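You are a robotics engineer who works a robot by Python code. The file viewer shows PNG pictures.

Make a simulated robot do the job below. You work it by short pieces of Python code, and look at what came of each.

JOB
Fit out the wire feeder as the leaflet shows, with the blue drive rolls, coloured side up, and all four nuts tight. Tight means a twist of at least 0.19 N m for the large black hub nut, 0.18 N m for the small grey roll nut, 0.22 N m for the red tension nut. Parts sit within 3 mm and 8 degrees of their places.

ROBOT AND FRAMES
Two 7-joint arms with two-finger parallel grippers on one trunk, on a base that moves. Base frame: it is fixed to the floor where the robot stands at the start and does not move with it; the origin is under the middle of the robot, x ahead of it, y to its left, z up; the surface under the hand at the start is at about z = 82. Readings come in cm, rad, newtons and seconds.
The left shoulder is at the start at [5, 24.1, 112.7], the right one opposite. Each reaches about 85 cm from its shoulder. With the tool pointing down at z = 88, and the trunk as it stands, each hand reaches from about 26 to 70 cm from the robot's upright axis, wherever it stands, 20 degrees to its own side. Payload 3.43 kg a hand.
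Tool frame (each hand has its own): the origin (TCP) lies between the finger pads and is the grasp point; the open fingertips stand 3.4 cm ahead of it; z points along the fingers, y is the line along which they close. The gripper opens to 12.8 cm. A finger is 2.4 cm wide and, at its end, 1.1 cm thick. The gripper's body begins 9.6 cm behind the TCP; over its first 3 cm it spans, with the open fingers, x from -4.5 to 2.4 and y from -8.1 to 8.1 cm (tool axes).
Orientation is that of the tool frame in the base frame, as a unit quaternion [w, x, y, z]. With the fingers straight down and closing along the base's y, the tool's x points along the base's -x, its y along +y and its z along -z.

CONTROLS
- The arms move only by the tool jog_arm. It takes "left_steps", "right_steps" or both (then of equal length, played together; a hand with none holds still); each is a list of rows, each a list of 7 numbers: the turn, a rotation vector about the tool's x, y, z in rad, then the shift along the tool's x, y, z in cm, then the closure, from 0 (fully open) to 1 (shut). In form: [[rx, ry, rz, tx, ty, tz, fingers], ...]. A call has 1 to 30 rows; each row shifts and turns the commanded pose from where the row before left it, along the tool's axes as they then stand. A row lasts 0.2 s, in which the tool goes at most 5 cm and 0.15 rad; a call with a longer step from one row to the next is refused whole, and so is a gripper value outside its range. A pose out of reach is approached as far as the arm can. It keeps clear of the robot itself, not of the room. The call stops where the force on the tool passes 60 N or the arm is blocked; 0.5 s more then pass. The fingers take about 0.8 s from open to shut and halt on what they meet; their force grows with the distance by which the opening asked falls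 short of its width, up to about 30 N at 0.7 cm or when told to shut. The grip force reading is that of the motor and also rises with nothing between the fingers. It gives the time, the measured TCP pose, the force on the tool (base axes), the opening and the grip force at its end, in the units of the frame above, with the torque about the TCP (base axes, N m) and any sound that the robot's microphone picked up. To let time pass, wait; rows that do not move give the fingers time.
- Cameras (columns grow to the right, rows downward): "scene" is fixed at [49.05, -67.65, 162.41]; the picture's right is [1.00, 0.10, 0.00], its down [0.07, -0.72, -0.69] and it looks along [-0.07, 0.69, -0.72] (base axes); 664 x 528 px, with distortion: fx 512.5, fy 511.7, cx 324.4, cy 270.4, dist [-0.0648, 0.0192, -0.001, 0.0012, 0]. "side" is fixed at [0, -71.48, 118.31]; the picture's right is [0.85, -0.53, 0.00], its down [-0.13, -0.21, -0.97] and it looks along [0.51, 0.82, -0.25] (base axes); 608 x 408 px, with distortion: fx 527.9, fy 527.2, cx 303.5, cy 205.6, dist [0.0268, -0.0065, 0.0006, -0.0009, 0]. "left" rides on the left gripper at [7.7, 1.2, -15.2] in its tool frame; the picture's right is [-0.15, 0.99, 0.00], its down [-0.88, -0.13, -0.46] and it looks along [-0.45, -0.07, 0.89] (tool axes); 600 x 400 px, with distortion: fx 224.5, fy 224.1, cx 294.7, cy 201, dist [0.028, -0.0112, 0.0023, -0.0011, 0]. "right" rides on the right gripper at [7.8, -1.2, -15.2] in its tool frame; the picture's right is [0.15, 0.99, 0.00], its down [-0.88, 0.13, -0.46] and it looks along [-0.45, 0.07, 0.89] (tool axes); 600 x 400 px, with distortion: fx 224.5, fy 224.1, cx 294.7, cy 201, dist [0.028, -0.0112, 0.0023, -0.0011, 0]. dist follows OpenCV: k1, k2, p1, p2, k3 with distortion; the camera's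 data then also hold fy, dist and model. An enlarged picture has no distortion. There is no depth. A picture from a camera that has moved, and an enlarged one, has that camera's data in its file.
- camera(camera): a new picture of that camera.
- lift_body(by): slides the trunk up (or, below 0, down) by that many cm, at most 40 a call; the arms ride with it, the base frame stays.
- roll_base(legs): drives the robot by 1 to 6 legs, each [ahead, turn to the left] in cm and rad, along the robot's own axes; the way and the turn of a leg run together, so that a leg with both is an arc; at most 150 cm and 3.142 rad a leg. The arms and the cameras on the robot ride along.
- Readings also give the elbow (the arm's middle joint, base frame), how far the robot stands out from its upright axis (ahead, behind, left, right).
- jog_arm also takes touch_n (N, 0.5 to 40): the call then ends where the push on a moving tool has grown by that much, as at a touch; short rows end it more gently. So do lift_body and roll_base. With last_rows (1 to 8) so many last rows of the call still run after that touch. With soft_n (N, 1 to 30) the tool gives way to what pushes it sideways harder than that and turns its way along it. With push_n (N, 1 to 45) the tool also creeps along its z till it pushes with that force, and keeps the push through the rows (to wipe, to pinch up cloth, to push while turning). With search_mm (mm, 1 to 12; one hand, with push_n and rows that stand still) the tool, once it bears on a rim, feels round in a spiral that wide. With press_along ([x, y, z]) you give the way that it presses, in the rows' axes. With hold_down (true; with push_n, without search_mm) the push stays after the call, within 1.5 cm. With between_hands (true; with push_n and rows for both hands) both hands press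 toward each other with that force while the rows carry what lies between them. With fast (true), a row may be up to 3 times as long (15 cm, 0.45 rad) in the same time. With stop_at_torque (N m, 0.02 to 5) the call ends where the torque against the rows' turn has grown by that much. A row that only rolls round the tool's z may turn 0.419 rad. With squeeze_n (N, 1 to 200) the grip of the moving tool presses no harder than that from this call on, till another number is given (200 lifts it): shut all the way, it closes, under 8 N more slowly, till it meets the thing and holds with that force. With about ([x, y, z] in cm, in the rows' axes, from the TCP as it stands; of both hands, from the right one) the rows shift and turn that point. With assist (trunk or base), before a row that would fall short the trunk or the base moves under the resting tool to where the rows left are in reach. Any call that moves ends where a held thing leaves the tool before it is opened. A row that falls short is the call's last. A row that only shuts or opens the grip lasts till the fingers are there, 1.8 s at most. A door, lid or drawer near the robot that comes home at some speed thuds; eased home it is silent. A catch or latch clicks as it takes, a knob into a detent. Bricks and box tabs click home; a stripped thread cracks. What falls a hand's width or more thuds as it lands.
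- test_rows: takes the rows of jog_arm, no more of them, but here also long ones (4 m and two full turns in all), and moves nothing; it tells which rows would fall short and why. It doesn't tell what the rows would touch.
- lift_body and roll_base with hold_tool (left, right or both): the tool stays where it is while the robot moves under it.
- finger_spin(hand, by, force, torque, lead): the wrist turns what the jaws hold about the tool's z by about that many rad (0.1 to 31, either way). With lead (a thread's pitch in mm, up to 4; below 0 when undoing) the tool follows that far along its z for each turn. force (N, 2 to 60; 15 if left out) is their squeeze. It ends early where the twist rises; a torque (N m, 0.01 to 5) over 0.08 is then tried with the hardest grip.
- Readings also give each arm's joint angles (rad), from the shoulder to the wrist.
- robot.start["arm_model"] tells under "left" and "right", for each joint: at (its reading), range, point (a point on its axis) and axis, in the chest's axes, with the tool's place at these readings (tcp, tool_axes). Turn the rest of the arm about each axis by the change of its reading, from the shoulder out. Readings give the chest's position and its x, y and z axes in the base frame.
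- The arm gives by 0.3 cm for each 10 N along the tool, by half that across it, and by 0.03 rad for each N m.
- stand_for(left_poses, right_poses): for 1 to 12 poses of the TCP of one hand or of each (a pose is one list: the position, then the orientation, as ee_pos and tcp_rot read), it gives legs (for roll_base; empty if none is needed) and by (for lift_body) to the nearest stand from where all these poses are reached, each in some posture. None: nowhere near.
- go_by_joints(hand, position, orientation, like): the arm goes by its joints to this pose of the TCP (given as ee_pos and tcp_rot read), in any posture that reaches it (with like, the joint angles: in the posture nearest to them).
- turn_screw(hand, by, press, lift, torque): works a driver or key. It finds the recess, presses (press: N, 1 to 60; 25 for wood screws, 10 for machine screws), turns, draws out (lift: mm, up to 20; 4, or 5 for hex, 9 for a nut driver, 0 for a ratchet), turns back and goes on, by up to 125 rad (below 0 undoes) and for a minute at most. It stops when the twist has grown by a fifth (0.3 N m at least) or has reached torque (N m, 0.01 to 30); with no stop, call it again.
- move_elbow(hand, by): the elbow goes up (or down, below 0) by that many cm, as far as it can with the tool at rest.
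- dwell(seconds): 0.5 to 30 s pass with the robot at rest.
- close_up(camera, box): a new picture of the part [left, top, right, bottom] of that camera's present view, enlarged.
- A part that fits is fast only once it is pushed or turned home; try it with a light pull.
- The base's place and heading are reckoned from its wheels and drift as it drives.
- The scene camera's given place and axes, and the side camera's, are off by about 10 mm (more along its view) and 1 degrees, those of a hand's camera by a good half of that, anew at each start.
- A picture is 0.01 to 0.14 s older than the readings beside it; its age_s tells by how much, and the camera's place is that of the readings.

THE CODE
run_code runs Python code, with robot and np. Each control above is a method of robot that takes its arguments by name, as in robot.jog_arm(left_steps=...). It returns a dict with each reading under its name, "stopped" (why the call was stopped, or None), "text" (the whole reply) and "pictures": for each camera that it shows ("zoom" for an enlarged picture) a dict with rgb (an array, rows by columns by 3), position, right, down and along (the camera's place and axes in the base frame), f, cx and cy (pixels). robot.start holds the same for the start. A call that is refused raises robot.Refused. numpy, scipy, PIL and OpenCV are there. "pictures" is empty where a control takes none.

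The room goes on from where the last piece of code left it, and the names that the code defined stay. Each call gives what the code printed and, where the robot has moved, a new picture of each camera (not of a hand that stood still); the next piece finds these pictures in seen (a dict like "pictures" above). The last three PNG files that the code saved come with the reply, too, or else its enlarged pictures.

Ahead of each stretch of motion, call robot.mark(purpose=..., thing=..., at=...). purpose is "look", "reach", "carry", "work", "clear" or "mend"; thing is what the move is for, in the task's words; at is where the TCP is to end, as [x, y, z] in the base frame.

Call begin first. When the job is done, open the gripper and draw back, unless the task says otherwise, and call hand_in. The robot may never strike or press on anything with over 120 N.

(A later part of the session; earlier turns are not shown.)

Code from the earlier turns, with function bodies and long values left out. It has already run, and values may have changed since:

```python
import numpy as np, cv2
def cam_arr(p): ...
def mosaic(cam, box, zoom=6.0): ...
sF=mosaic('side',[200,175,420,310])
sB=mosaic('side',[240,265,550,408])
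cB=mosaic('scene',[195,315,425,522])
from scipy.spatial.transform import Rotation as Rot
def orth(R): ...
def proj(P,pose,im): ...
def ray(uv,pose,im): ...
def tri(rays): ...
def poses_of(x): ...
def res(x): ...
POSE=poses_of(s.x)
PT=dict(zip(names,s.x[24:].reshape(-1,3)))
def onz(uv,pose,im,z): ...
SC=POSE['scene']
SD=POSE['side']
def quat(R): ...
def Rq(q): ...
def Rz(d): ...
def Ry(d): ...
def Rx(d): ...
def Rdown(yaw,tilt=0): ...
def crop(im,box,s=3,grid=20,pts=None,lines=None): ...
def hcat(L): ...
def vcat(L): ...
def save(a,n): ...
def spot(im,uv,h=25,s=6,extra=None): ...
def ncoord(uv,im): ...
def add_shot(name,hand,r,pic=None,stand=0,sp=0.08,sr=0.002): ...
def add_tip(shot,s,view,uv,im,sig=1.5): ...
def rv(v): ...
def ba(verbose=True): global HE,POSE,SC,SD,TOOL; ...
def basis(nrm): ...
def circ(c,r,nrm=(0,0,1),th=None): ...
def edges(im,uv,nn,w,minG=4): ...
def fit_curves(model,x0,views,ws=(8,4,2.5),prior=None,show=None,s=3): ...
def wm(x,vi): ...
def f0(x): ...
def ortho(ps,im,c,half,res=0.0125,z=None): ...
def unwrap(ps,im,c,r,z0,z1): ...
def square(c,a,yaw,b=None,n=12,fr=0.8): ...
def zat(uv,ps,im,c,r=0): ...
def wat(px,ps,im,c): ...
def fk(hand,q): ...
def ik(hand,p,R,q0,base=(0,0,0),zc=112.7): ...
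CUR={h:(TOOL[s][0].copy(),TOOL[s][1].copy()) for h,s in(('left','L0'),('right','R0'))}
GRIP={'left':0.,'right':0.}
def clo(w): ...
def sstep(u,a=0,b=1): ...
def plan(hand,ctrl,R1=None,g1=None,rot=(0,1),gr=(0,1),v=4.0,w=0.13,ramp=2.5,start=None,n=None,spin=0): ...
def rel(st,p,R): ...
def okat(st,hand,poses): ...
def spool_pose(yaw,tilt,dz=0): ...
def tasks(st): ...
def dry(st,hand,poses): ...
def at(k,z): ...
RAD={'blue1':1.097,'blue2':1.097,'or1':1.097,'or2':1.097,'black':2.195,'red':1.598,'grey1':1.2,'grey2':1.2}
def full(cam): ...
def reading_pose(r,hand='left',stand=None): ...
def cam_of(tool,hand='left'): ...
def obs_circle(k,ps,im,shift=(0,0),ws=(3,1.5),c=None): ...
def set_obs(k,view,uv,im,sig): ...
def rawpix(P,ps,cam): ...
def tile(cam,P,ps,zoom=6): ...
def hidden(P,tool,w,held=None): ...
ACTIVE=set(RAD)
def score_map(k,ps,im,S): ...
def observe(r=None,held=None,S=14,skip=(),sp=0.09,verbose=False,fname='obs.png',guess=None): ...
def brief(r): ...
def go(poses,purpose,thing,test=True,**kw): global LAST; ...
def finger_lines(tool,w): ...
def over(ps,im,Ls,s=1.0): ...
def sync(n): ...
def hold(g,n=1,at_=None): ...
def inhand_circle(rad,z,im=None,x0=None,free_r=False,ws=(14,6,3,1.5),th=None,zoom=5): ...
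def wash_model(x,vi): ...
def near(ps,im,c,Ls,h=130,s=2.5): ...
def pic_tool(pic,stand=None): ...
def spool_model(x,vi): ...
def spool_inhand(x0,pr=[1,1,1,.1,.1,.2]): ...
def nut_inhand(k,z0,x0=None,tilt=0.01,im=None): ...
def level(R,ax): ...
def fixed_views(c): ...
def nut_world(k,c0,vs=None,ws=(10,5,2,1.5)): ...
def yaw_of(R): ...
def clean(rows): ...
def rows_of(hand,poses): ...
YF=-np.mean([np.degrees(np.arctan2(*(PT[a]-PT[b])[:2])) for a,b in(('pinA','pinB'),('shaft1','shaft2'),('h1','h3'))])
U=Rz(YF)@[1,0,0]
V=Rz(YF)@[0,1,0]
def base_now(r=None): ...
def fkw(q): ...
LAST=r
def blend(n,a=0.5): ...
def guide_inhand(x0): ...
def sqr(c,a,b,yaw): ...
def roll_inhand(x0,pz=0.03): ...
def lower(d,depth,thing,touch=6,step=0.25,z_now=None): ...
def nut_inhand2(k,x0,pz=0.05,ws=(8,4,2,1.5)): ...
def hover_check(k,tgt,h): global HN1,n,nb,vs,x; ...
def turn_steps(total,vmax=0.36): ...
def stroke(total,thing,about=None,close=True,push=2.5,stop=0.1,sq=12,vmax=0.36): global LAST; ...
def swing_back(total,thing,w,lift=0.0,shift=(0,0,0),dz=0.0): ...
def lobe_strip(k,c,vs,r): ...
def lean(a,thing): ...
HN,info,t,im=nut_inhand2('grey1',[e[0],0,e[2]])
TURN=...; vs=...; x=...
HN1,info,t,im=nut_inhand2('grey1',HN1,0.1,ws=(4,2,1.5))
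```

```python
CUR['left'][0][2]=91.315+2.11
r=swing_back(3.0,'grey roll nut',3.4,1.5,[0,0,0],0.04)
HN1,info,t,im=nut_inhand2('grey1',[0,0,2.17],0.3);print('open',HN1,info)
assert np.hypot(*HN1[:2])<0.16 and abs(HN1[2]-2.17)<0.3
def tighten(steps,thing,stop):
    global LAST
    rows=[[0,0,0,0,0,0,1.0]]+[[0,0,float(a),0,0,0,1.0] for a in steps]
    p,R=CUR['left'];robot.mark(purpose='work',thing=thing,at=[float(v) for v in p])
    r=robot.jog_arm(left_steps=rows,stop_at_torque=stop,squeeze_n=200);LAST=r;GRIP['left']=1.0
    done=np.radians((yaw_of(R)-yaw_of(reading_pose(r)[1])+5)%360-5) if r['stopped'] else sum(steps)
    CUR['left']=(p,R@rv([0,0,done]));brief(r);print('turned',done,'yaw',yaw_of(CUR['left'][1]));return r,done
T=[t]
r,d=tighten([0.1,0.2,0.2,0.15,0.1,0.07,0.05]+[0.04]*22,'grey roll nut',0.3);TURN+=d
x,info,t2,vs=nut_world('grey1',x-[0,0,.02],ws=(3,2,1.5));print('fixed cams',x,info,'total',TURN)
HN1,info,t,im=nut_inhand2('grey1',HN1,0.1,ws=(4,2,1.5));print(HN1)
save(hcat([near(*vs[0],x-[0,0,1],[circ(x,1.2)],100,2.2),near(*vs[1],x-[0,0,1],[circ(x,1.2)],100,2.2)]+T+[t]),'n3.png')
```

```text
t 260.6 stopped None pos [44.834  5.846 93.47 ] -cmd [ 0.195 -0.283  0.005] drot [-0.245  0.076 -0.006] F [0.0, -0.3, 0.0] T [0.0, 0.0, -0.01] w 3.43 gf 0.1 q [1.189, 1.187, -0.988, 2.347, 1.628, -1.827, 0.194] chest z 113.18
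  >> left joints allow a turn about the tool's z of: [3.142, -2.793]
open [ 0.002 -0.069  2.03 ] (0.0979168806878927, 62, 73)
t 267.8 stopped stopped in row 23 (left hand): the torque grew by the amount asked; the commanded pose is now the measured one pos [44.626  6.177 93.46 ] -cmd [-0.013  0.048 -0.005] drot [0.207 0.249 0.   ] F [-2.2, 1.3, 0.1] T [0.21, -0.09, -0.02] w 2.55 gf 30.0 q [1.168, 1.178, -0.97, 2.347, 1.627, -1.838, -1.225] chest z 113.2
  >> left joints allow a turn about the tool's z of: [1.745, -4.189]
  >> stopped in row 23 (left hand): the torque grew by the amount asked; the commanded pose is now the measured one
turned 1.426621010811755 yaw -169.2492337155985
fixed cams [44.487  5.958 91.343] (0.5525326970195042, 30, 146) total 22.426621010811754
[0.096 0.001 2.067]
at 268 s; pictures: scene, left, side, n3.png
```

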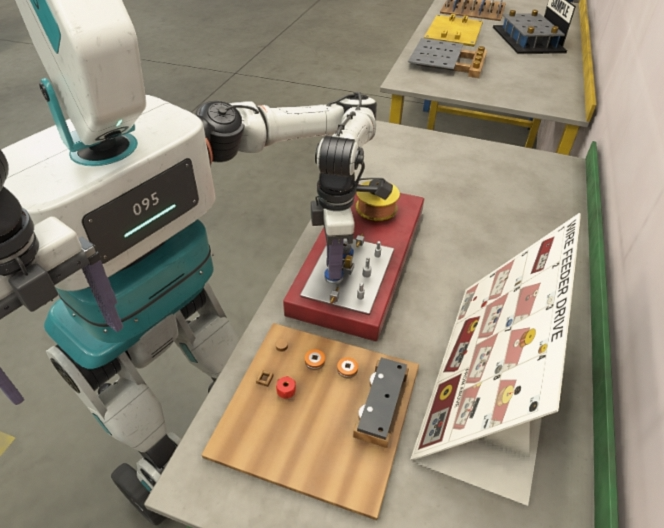

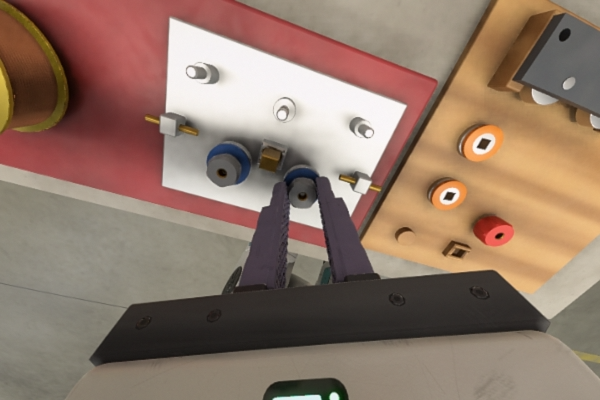

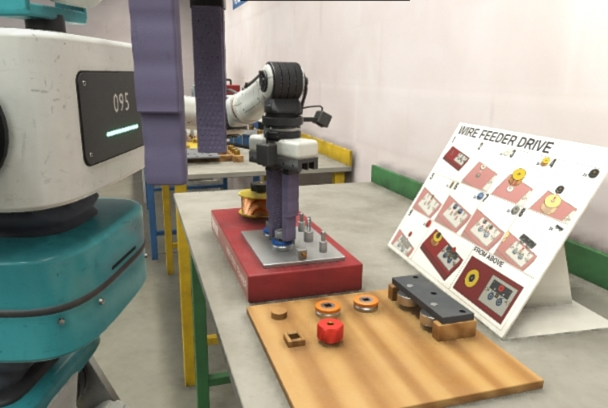

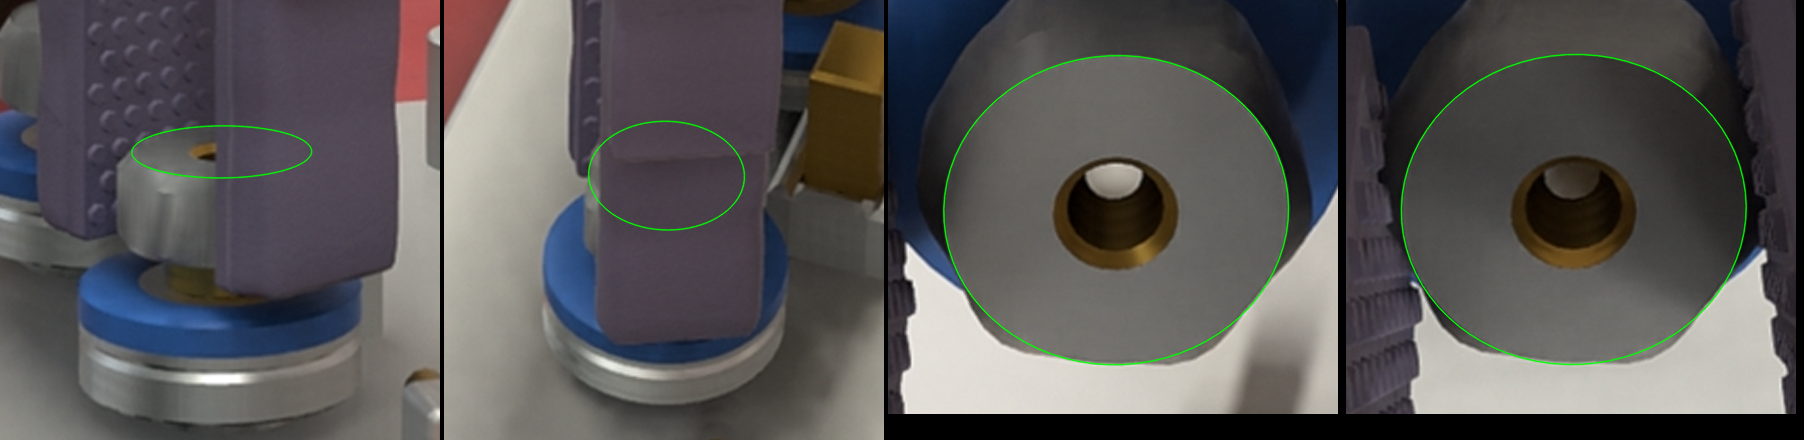

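```python
n=observe(held=(1.4,2.1,4))
PT['nut2']=np.array([44.546,6.066,91.295]);RAD['nut2']=1.2
def uvz(P,o): d=np.asarray(P)-o;return np.array([d@U,d@V,P[2]])
pc=[tri([ray(a,SD,sB),ray(b,SC,cB)]) for a,b in [((910,76),(1134,255)),((1075,57),(1292,299)),((1402,291),(1167,740)),((1214,318),(992,687))]]
for p in pc: print('corner',uvz(p,PT['h2']))
for k in('h1','h3','riv1','riv2'): print(k,uvz(PT[k],PT['h2']))
print('underside',zat((1213,358),SD,sB,pc[3]),'board',zat((1186,460),SD,sB,onz((1176,762),SC,cB,85.6)))
mid=(PT['shaft1']+PT['shaft2'])/2
ps=POSE[n];im=tile('left',at('socket',91.3),ps)
xg,info,t=fit_curves(lambda x,vi:square(x[:3],1.009,x[3],1.204),[*at('socket',91.27),YF],[(ps,im)],ws=(5,2,1.5),prior=[1,1,.01,5]);print('guide top',uvz(xg[:3],mid),xg[3],info)
print('shoulder',zat((650,344),SD,sF,PT['stud'],.9),zat((738,402),SD,sF,PT['pinB'],.7),PT['stud'],PT['pinA'])
z=PT['h2'][2]
Ls=[circ(at(k,zz),1.8) for k in('riv1','riv2') for zz in(z-1.2,z-2.4)]
save(hcat([crop(sB,[860,30,1440,480],2,20,lines=[proj(l,SD,sB) for l in Ls]),t]),'p1.png')
```

```text
L26 ['h1', 'or1', 'or2', 'pinA', 'pinB', 'red', 'stud'] max res 0.19 | tool [44.494  6.055 93.41 ] minus cmd [-0.145 -0.074 -0.055] rot deg [0.051 0.35  0.081] | vs reading [-0.085 -0.074 -0.032] [-0.157  0.1    0.076]
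corner [-3.081  7.503 86.579]
corner [ 1.816  7.477 86.61 ]
corner [ 1.807 -7.452 86.572]
corner [-3.061 -7.504 86.575]
h1 [ 0.6   6.5  86.61]
h3 [ 0.606 -6.498 86.615]
riv1 [-2.05   3.509 86.723]
riv2 [-2.061 -3.499 86.709]
underside 85.61558428778356 board 81.51938800820062
guide top [ 1.923 -0.058 91.269] -14.988170556918844 (0.17202674633046278, 40, 48)
shoulder 89.67465680932914 89.71052447040576 [51.258  7.911 92.506] [53.51  14.036 91.498]
at 268 s; pictures: obs.png, p1.png
```

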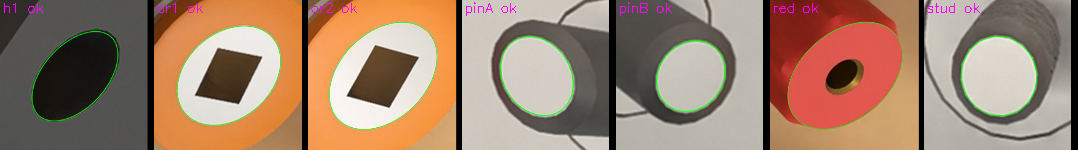

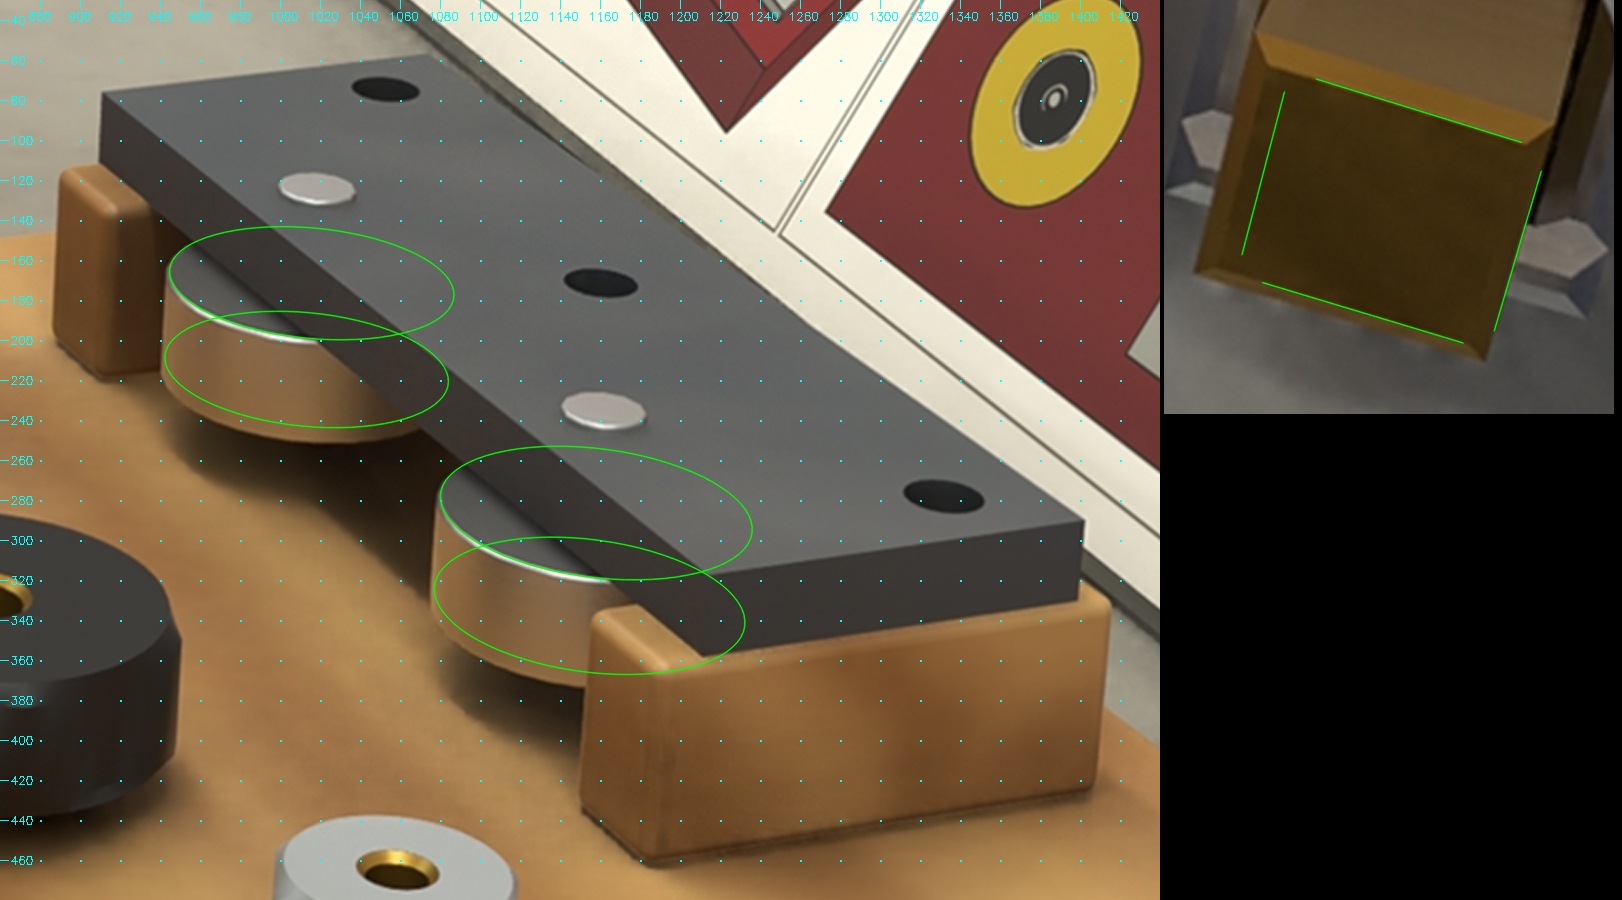

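```python
ACTIVE|={'nut1','nut2'}
sync(n);p0,R0_=CUR['left']
op=hold(clo(3.4),1)
P1=op+plan('left',[p0+[0,0,2.2],p0+[0.1,-0.4,3.2]],start=op[-1],ramp=1.5,v=3)
YP=-np.degrees(np.arctan2(*(PT['h1']-PT['h3'])[:2]));RP=Rdown(YP-90);gP=PT['h2']-0.63*U-2.3*V+[0,0,2.45];preP=gP+[0,0,2.1]
p1=P1[-1][0]
PL=plan('left',[p1+[1,-8,2],preP+[-2,8,7],preP+[0,1,4],preP+[0,0,2],preP],RP,clo(6.4),rot=(0.04,0.85),gr=(0.1,0.7),ramp=3,start=P1[-1])
t=robot.test_rows(left_steps=rows_of('left',P1+PL+[(gP,RP,0.5)]))['text'];print(t)
ACTIVE-={'nut1','nut2'}
if 'every row' in t:
    r=go(P1,'clear','grey roll nut')
    r=go(PL,'reach','pressure plate');print(r['left_elbow'])
    n=observe()
    print('grasp in tool',TOOL[n][1].T@(gP-TOOL[n][0]))
    T=[]
    for k in('nut1','nut2'):
        x,info,t2,vs=nut_world(k,PT[k],ws=(3,2,1.5));print(k,x,info);T.append(t2)
    save(vcat([hcat([vs[0][1]['rgb'],vs[1][1]['rgb']]),hcat(T)]),'p2.png')
```

```text
every row is in reach
t 269.5 stopped None pos [44.674  5.728 96.67 ] -cmd [0.08  0.073 0.06 ] drot [ 0.043 -0.112  0.267] F [0.5, 0.2, 0.5] T [0.03, 0.04, -0.04] w 3.42 gf 0.1 q [1.304, 1.154, -0.995, 2.314, 1.724, -1.887, -1.197] chest z 113.41
  >> left joints allow a turn about the tool's z of: [1.745, -4.189]
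t 272.6 stopped None pos [ 54.365 -22.137  91.22 ] -cmd [0.164 0.027 0.055] drot [ 0.161 -0.021  0.2  ] F [0.1, 0.3, -0.3] T [-0.01, 0.0, 0.03] w 6.3 gf 0.1 q [1.566, 0.281, -1.482, 1.169, 1.531, -1.653, -0.344] chest z 112.52
  >> left joints allow a turn about the tool's z of: [2.618, -3.316]
[49.91, 7.8, 112.59]
L27 ['h1', 'h2', 'h3', 'or1', 'or2', 'red'] max res 0.25 | tool [ 54.359 -22.164  91.218] minus cmd [0.158 0.    0.053] rot deg [ 0.251 -0.023  0.21 ] | vs reading [ 0.013 -0.017 -0.026] [ 0.091 -0.001  0.009]
grasp in tool [-0.049 -0.151  2.153]
nut1 [46.358 12.83  91.292] (0.08515600926980649, 133, 146)
nut2 [44.555  6.066 91.298] (0.1417974131309244, 131, 146)
at 273 s; pictures: scene, left, side, obs.png, p2.png
```

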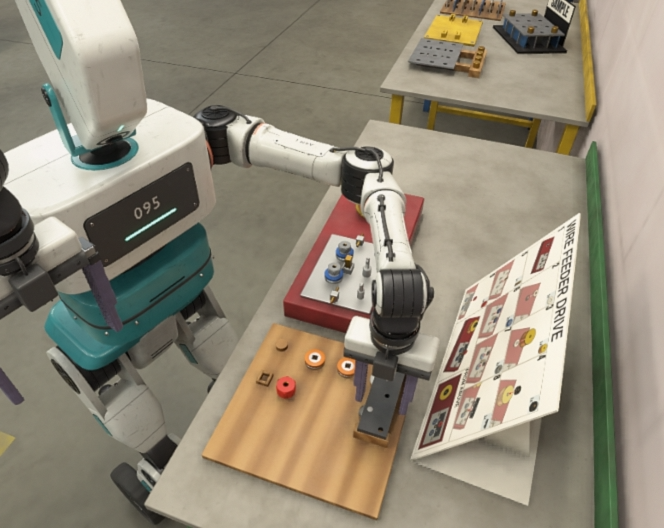

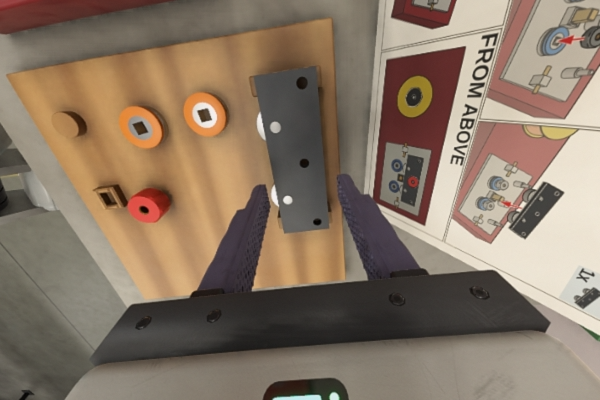

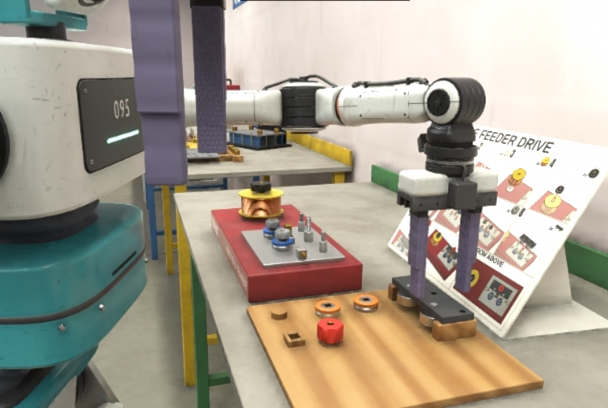

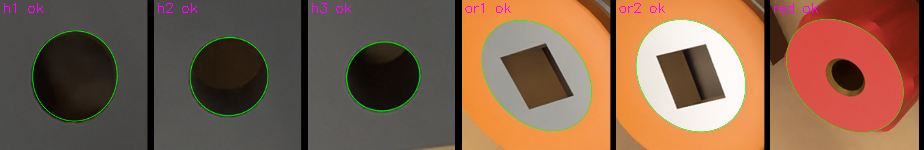

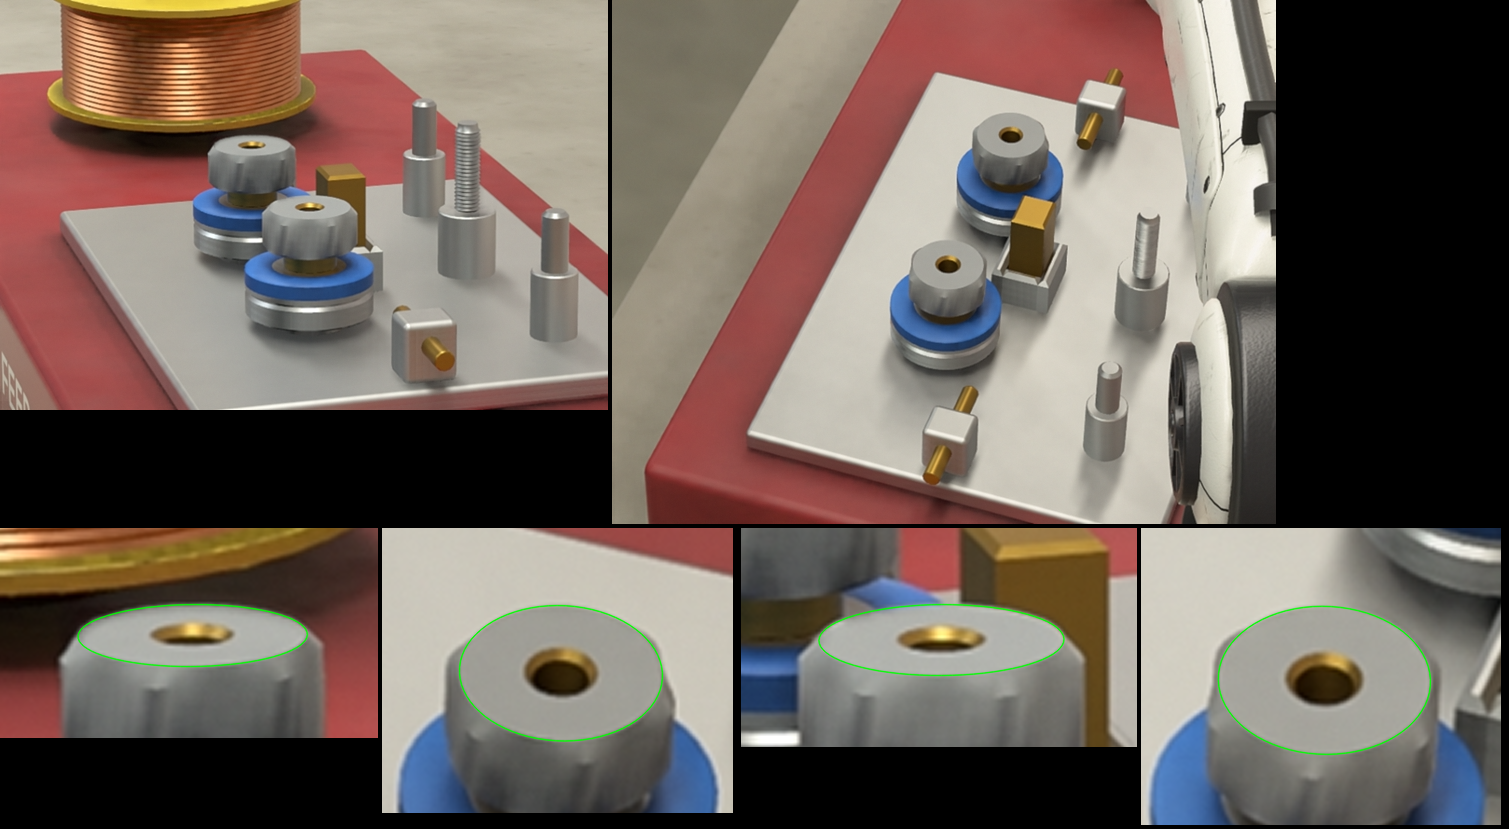

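```python
for k in('nut1','nut2'):
    vs=fixed_views(PT[k])
    for nm,(ps,im) in zip(('side','scene'),vs):
        uv,info,t=obs_circle(k,ps,im,ws=(2,1.5));set_obs(k,nm,uv,im,0.25)
ACTIVE|={'nut1','nut2'}
blend(n,0.6)
PL=plan('left',[gP+[0,0,1.0],gP],RP,clo(5.9),v=1.2,ramp=1.5)
r=go(PL+hold(1.0,1,PL[-1]),'reach','pressure plate',squeeze_n=200)
ACTIVE-={'h1','h2','h3'}
n=observe()
# plate model in its own frame (origin: middle hole, top face; axes u, v, up)
def plate_curves(p,R,edges_=True):
    L=[circ([0,0,0],.441),circ([.6,6.5,0],.441),circ([.6,-6.5,0],.441)]
    if edges_:
        ln=lambda a,b,m:np.linspace(a,b,m)
        L+=[ln([1.81,0,0],[1.81,7.2,0],50),ln([-3.07,5.5,0],[-3.07,7.2,0],20),ln([-2.8,7.5,0],[1.6,7.5,0],30),ln([-2.8,-7.5,0],[1.6,-7.5,0],30)]
    return [p+l@R.T for l in L]
tl=TOOL[n];PP0=(tl[1].T@(PT['h2']-tl[0]),tl[1].T@Rz(YP));print(PP0)
def plate_inhand(P0,prior=(1,1,1,.05,.05,.05),ws=(10,5,2.5,1.5)):
    im=mosaic('left',[255,60,355,262])
    x,info,t=fit_curves(lambda x,vi:plate_curves(P0[0]+x[:3],rv(x[3:])@P0[1]),np.zeros(6),[(HE['left'],im)],ws=ws,prior=prior)
    P=(P0[0]+x[:3],rv(x[3:])@P0[1]);print('shift',x[:3],'turn',np.degrees(x[3:]),info)
    return P,over(HE['left'],im,plate_curves(*P),0.8),im
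PP1,t,im=plate_inhand(PP0,prior=(1,1,.02,.002,.002,.05));save(t,'p3.png')
```

```text
t 274.9 stopped None pos [ 54.275 -22.187  89.02 ] -cmd [ 0.074 -0.023 -0.045] drot [-0.182 -0.139  0.04 ] F [-1.5, 0.6, -0.5] T [-0.25, 0.06, -0.05] w 4.86 gf 29.8 q [1.525, 0.29, -1.489, 1.19, 1.503, -1.614, -0.337] chest z 112.52
  >> left joints allow a turn about the tool's z of: [2.618, -3.316]
L28 ['or1', 'or2', 'red'] max res 0.13 | tool [ 54.238 -22.167  89.028] minus cmd [ 0.037 -0.003 -0.037] rot deg [-0.247 -0.139  0.144] | vs reading [-0.009 -0.006  0.026] [-0.065  0.     0.1  ]
(array([2.303, 0.593, 2.407]), array([[-0.003,  1.   , -0.004],
       [ 1.   ,  0.003,  0.003],
       [ 0.003, -0.004, -1.   ]]))
shift [ 0.009  0.056 -0.019] turn [-0.026  0.029 -0.188] (0.3165620030452113, 277, 349)
at 275 s; pictures: scene, left, side, obs.png, p3.png
```

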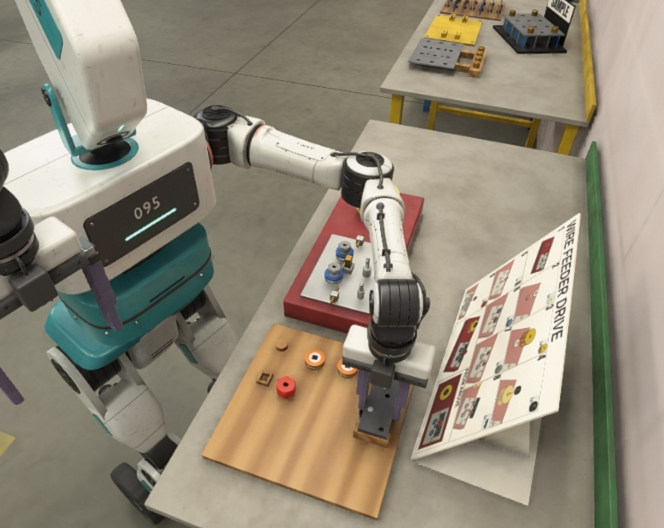

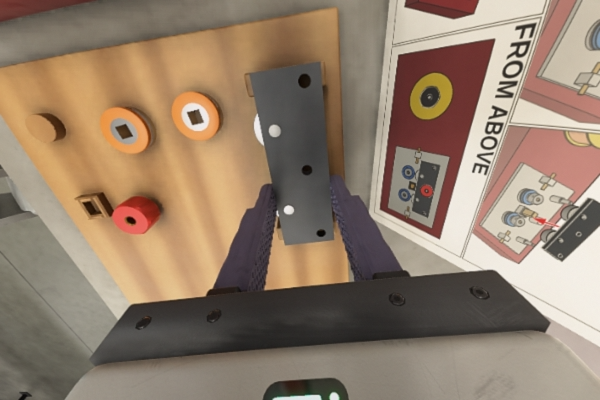

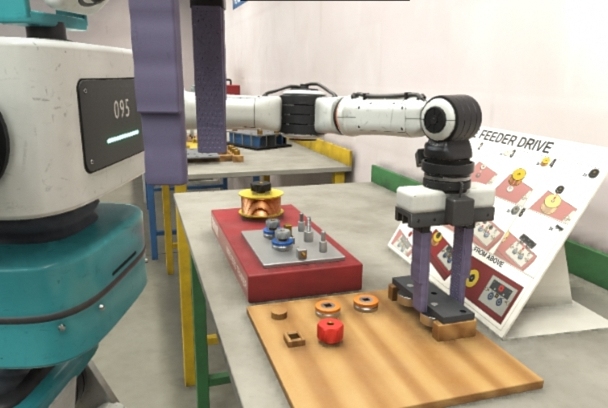

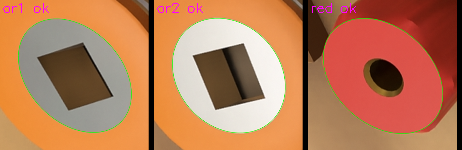

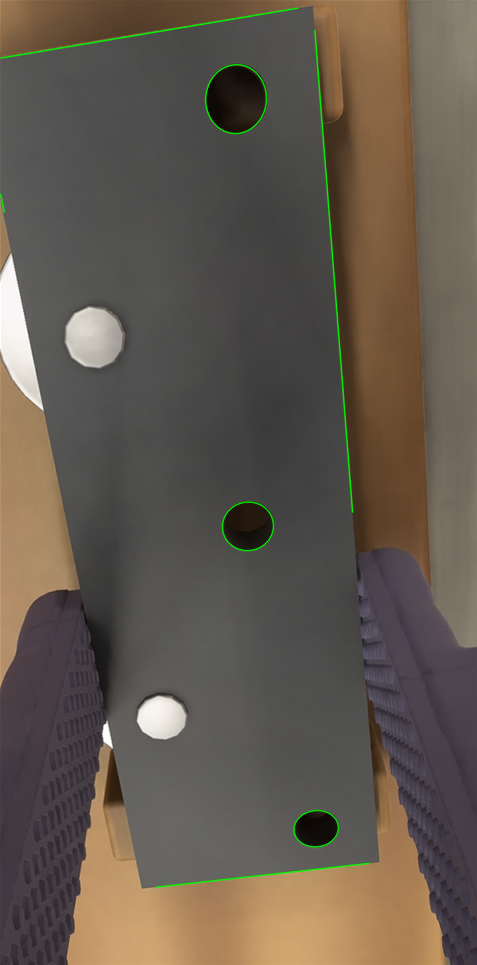

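```python
blend(n,0.7);p0=CUR['left'][0]
YF=-np.degrees(np.arctan2(*(PT['pinA']-PT['pinB'])[:2]))
R1=Rz(YF)@PP1[1].T;hov=PT['stud']+[0,0,1.2+1.0]-R1@PP1[0]
PL=plan('left',[p0+[0,0,5],p0+[0,1,10],p0+[-1.5,12,13],hov+[0.3,-3,4],hov+[0,0,2.5],hov+[0,0,1.2],hov],R1,ramp=3.5,v=3.3)
print(np.array([p for p,_,_ in PL]))
r=go(PL,'carry','pressure plate')
PP2,t,im=plate_inhand(PP1,ws=(14,7,3,1.5));save(t,'p3.png')
```

```text
[[ 54.227 -22.165  89.479]
 [ 54.227 -22.141  90.798]
 [ 54.22  -21.993  92.992]
 [ 54.164 -21.289  95.977]
 [ 53.961 -19.452  98.397]
 [ 53.617 -16.792  99.886]
 [ 53.203 -13.876 100.772]
 [ 52.745 -10.876 101.277]
 [ 52.249  -7.846 101.501]
 [ 51.727  -4.813 101.512]
 [ 51.195  -1.785 101.347]
 [ 50.673   1.228 101.001]
 [ 50.217   4.182 100.292]
 [ 50.044   5.726  98.85 ]
 [ 50.031   5.854  97.541]
 [ 50.031   5.855  97.102]]
t 278.6 stopped None pos [50.075  5.883 97.16 ] -cmd [0.044 0.027 0.058] drot [0.107 0.128 0.127] F [0.5, -0.3, -3.5] T [-0.08, 0.01, -0.02] w 4.86 gf 29.7 q [1.682, 1.21, -1.41, 2.135, 1.747, -1.77, -0.286] chest z 112.83
  >> left joints allow a turn about the tool's z of: [2.618, -3.316]
shift [-0.    -0.    -0.014] turn [-0.093  0.07  -0.034] (0.3320936390481038, 249, 349)
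at 279 s; pictures: scene, left, side, p3.png
```

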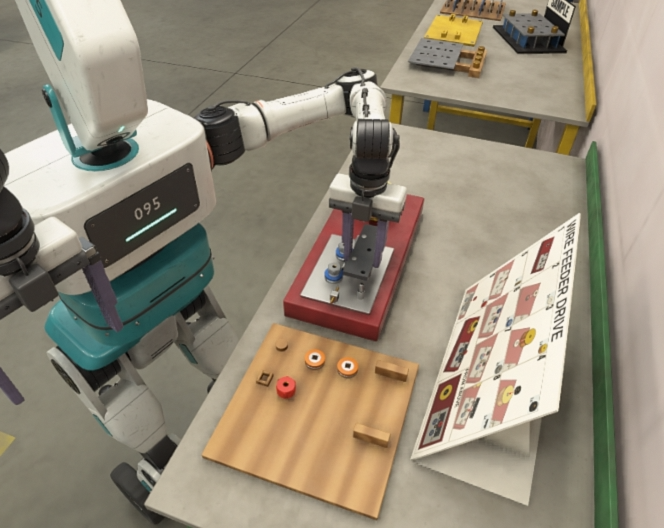

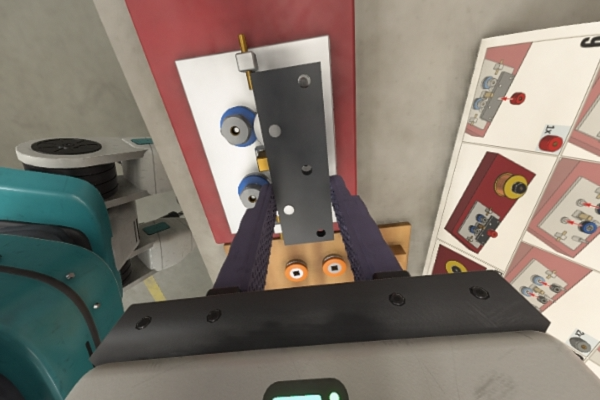

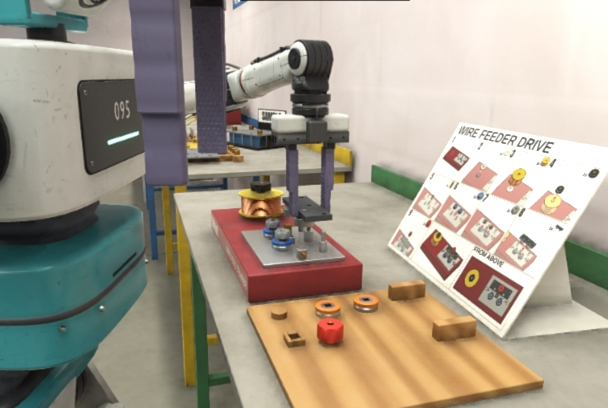

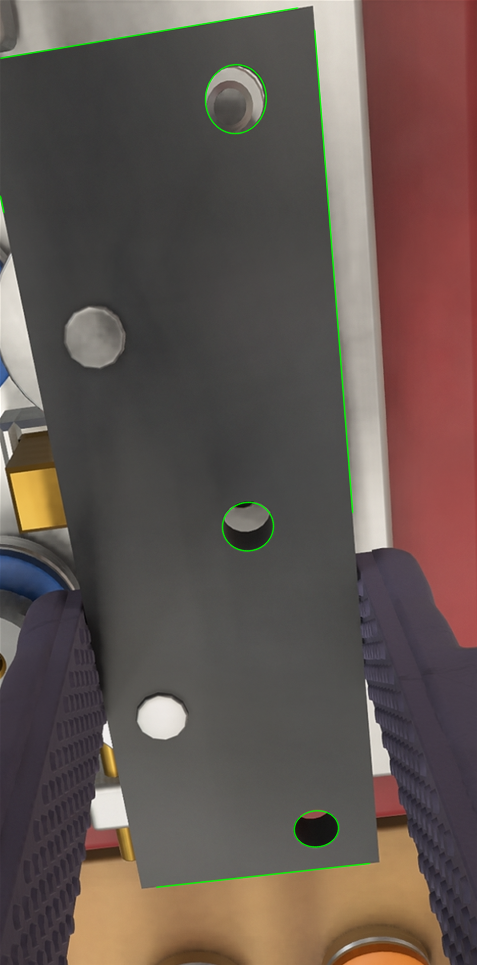

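```python
n=observe(skip=('stud','pinB'))
tl=TOOL[n];pw=tl[0]+tl[1]@PP2[0];Rw=tl[1]@PP2[1]
HOLES={'stud':[0,0,-1],'pinA':[.6,6.5,-1],'pinB':[.6,-6.5,-1]}
for k,h in HOLES.items(): print(k,pw+Rw@h-PT[k])
print('rot',np.degrees(Rot.from_matrix(Rw@Rz(YF).T).as_rotvec()))
def plate_world(p,R,ws=(5,2.5,1.5)):
    vs=fixed_views(p)
    def m(x,vi):
        Q=rv(x[3:])@R;L=plate_curves(p+x[:3],Q)+[p+x[:3]+np.linspace([u,-7.3,0],[u,-4,0],30)@Q.T for u in(-3.07,1.81)];return L
    x,info,t=fit_curves(m,np.zeros(6),vs,ws=ws,prior=[1,1,1,.01,.01,.02]);return p+x[:3],rv(x[3:])@R,info,t,vs
p2,R2,info,t,vs=plate_world(pw,Rw);print('fixed',info)
for k,h in HOLES.items(): print(k,p2+R2@h-PT[k])
save(hcat([vs[0][1]['rgb'],t]),'p4.png')
```

```text
L29 ['nut1', 'pinA'] max res 0.08 | tool [50.09   5.899 97.025] minus cmd [ 0.059  0.043 -0.077] rot deg [0.087 0.105 0.178] | vs reading [ 0.067  0.035 -0.161] [-0.02  -0.023  0.052]
stud [0.05  0.052 1.129]
pinA [0.026 0.063 2.151]
pinB [0.072 0.049 2.118]
rot [ 0.131 -0.003  0.213]
fixed (0.13745511973160462, 647, 818)
stud [0.052 0.07  1.138]
pinA [0.028 0.081 2.162]
pinB [0.073 0.068 2.125]
at 279 s; pictures: obs.png, p4.png
```

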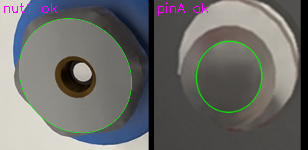

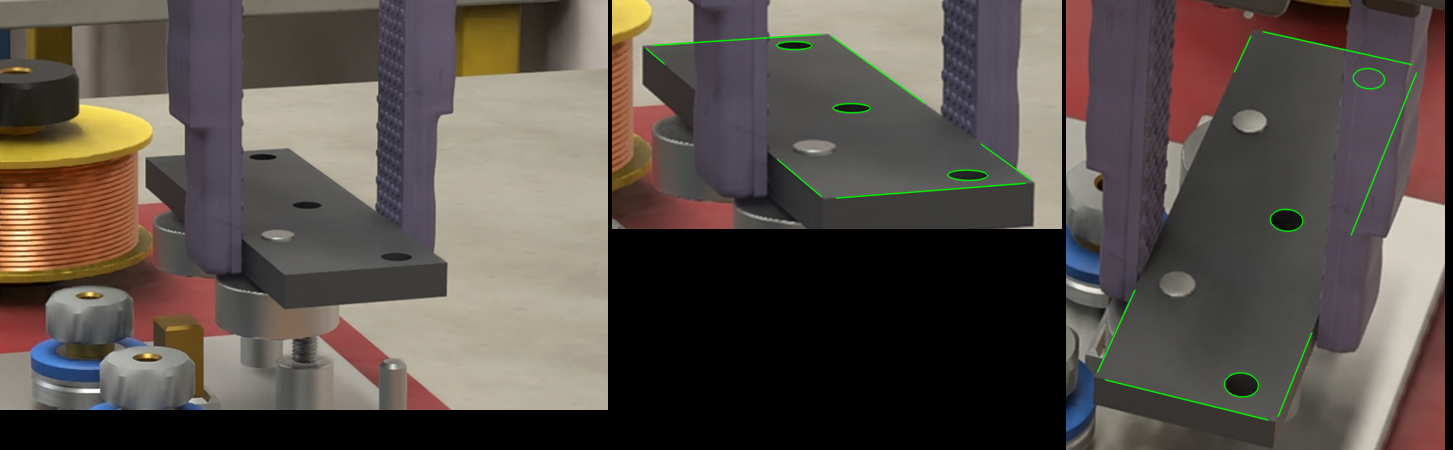

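```python
r=lower(np.array([-0.025,-0.025]),4.25,'pressure plate',touch=6,step=0.25,z_now=97.03)
PP3,t0_,im=plate_inhand(PP2,ws=(14,7,3,1.5))
dz=CUR['left'][0][2]-97.16
p3,R3,info,t,vs=plate_world(np.r_[PT['stud'][:2],p2[2]+dz],Rz(YF),ws=(7,3,1.5));print('fixed',p3,np.degrees(Rot.from_matrix(R3@Rz(YF).T).as_rotvec()),info)
hc=tile('left',[0.5,-2.5,2],HE['left'])
save(vcat([hcat([vs[0][1]['rgb'],t]),hcat([hc['rgb'],vs[1][1]['rgb']])]),'p5.png')
```

```text
t 282.8 stopped stopped in row 17 (left hand): the force on the tool changed by as much as was asked; the commanded pose now lies on the row's line, as far along as the tool got pos [50.157  5.746 93.13 ] -cmd [ 0.126 -0.11   0.35 ] drot [0.177 0.037 0.126] F [-1.3, 0.4, -1.1] T [-0.15, -0.02, -0.01] w 4.86 gf 30.2 q [1.59, 1.227, -1.45, 2.164, 1.655, -1.681, -0.29] chest z 112.83
  >> left joints allow a turn about the tool's z of: [2.618, -3.316]
  >> stopped in row 17 (left hand): the force on the tool changed by as much as was asked; the commanded pose now lies on the row's line, as far along as the tool got
shift [ 0.004 -0.001  0.015] turn [ 0.053 -0.177  0.035] (0.2791591616195262, 195, 349)
fixed [51.236  7.855 90.712] [ 0.006 -0.079  0.285] (0.33237882039705785, 454, 818)
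at 283 s; pictures: scene, left, side, p5.png
```

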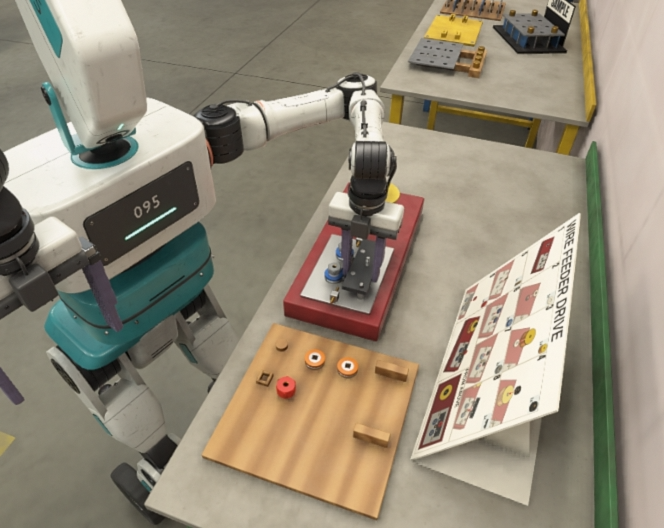

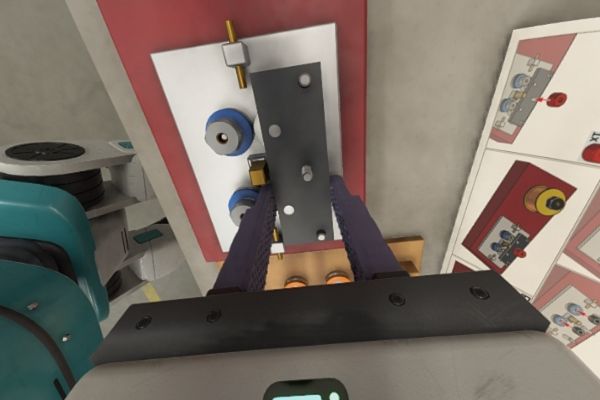

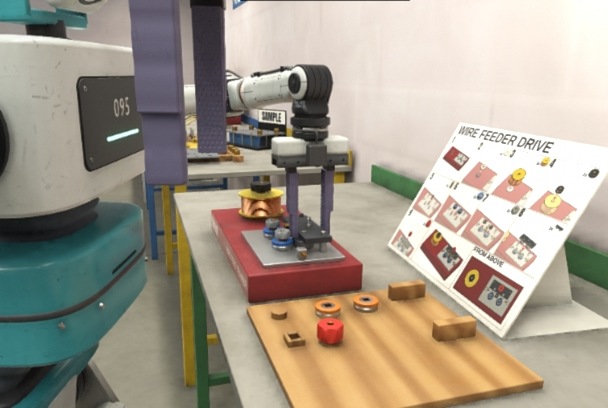

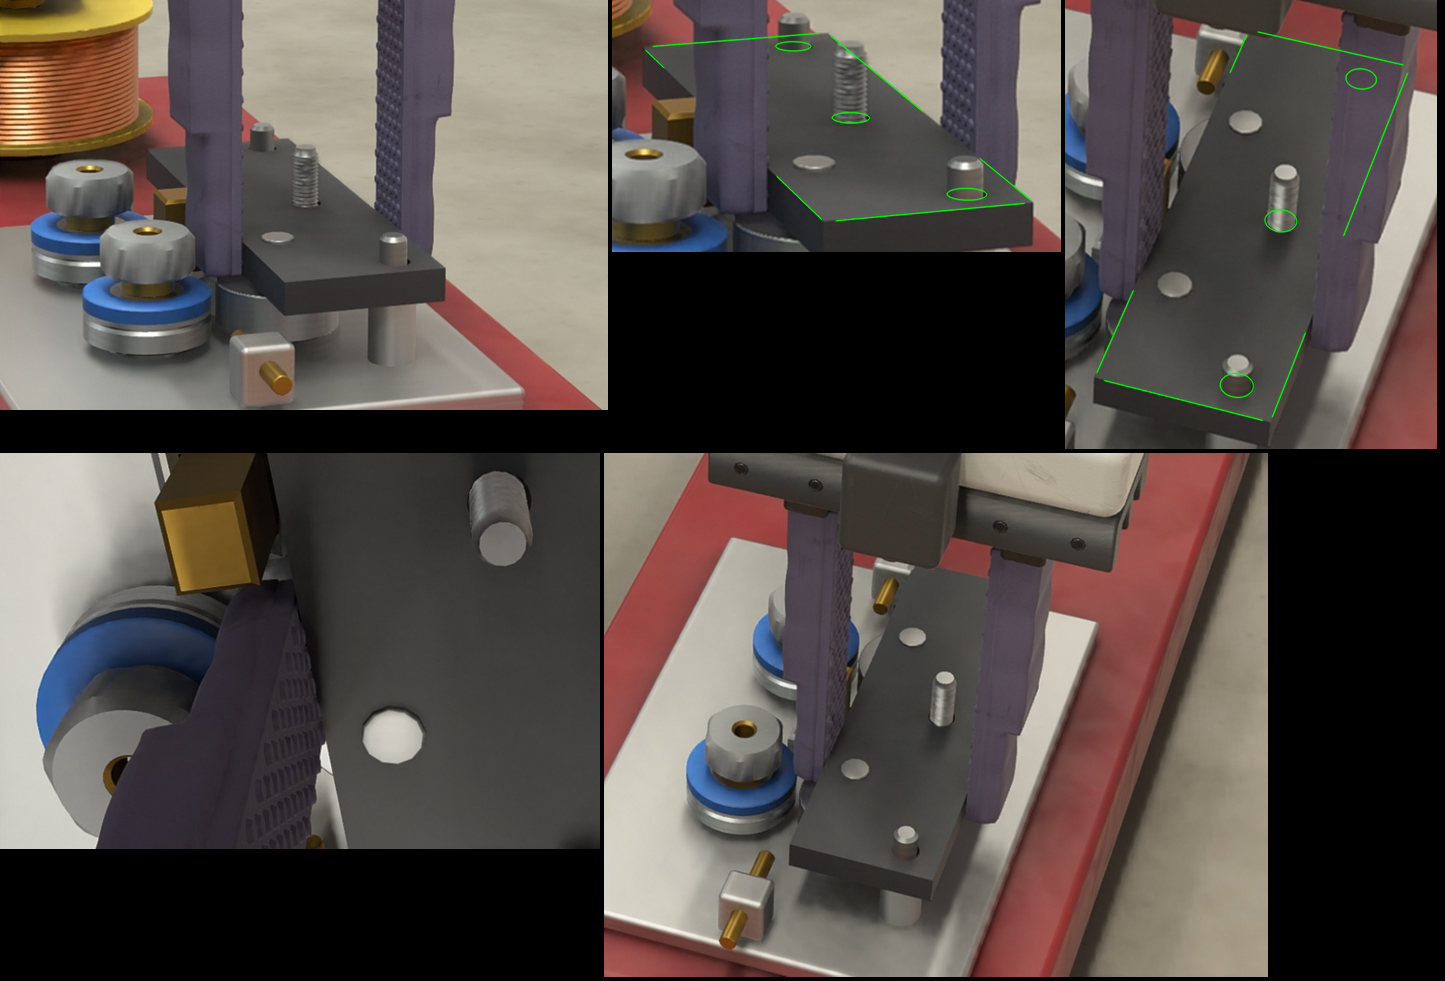

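```python
CUR['left'][0][2]=93.1;p0,R0_=CUR['left']
op=hold(clo(5.35),1)
P1=op+plan('left',[p0+[0,0,2],p0+[0,0,3.2],p0+[-0.2,-0.3,4.2]],start=op[-1],ramp=1.5,v=2.5)
p1=P1[-1][0];RN=Rdown(-32);preN=PT['red']+[0,0,3.4+1.2]
PL=plan('left',[p1+[-3,-7,2],preN+[3,7,7],preN+[0.3,0.6,4],preN+[0,0,2],preN],RN,clo(5.0),rot=(0.06,0.88),gr=(0.1,0.7),ramp=3,w=0.14,start=P1[-1])
t=robot.test_rows(left_steps=rows_of('left',P1+PL+[(PT['red']+[0,0,1.8],RN,0.7)]))['text'];print(t)
if 'every row' in t:
    r=go(P1,'clear','pressure plate')
    r=go(PL,'reach','red tension nut');print(r['left_elbow'])
    n=observe()
    print('nut in tool',TOOL[n][1].T@(PT['red']-TOOL[n][0]))
    p3,R3,info,t,vs=plate_world(p3,R3,ws=(3,1.5));print('plate',p3,np.degrees(Rot.from_matrix(R3@Rz(YF).T).as_rotvec()),info)
    save(hcat([vs[0][1]['rgb'],vs[1][1]['rgb']]),'p6.png')
```

```text
every row is in reach
t 284.6 stopped None pos [50.076  5.596 97.34 ] -cmd [0.245 0.04  0.04 ] drot [0.016 0.059 0.287] F [-0.3, 0.4, 0.7] T [-0.04, 0.03, -0.01] w 5.35 gf 0.1 q [1.66, 1.199, -1.384, 2.136, 1.745, -1.778, -0.272] chest z 112.83
  >> left joints allow a turn about the tool's z of: [2.618, -3.316]
t 288.1 stopped None pos [ 37.795 -18.668  90.37 ] -cmd [ 0.094 -0.04   0.044] drot [ 0.046 -0.252  0.162] F [0.6, -0.6, -0.7] T [0.0, 0.03, -0.01] w 5.06 gf 0.0 q [1.635, 0.323, -1.602, 1.796, 1.627, -1.55, 1.511] chest z 112.79
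  >> left joints allow a turn about the tool's z of: [4.363, -2.094]
[50.2, 8.8, 114.58]
L30 ['or1', 'or2', 'red'] max res 0.13 | tool [ 37.657 -18.727  90.366] minus cmd [-0.044 -0.098  0.04 ] rot deg [-0.003 -0.17   0.253] | vs reading [-0.06  -0.05  -0.035] [-0.05   0.082  0.089]
nut in tool [0.026 0.101 4.638]
plate [51.228  7.869 90.709] [-0.085 -0.316  0.261] (0.2954788994988783, 512, 818)
at 288 s; pictures: scene, left, side, obs.png, p6.png
```

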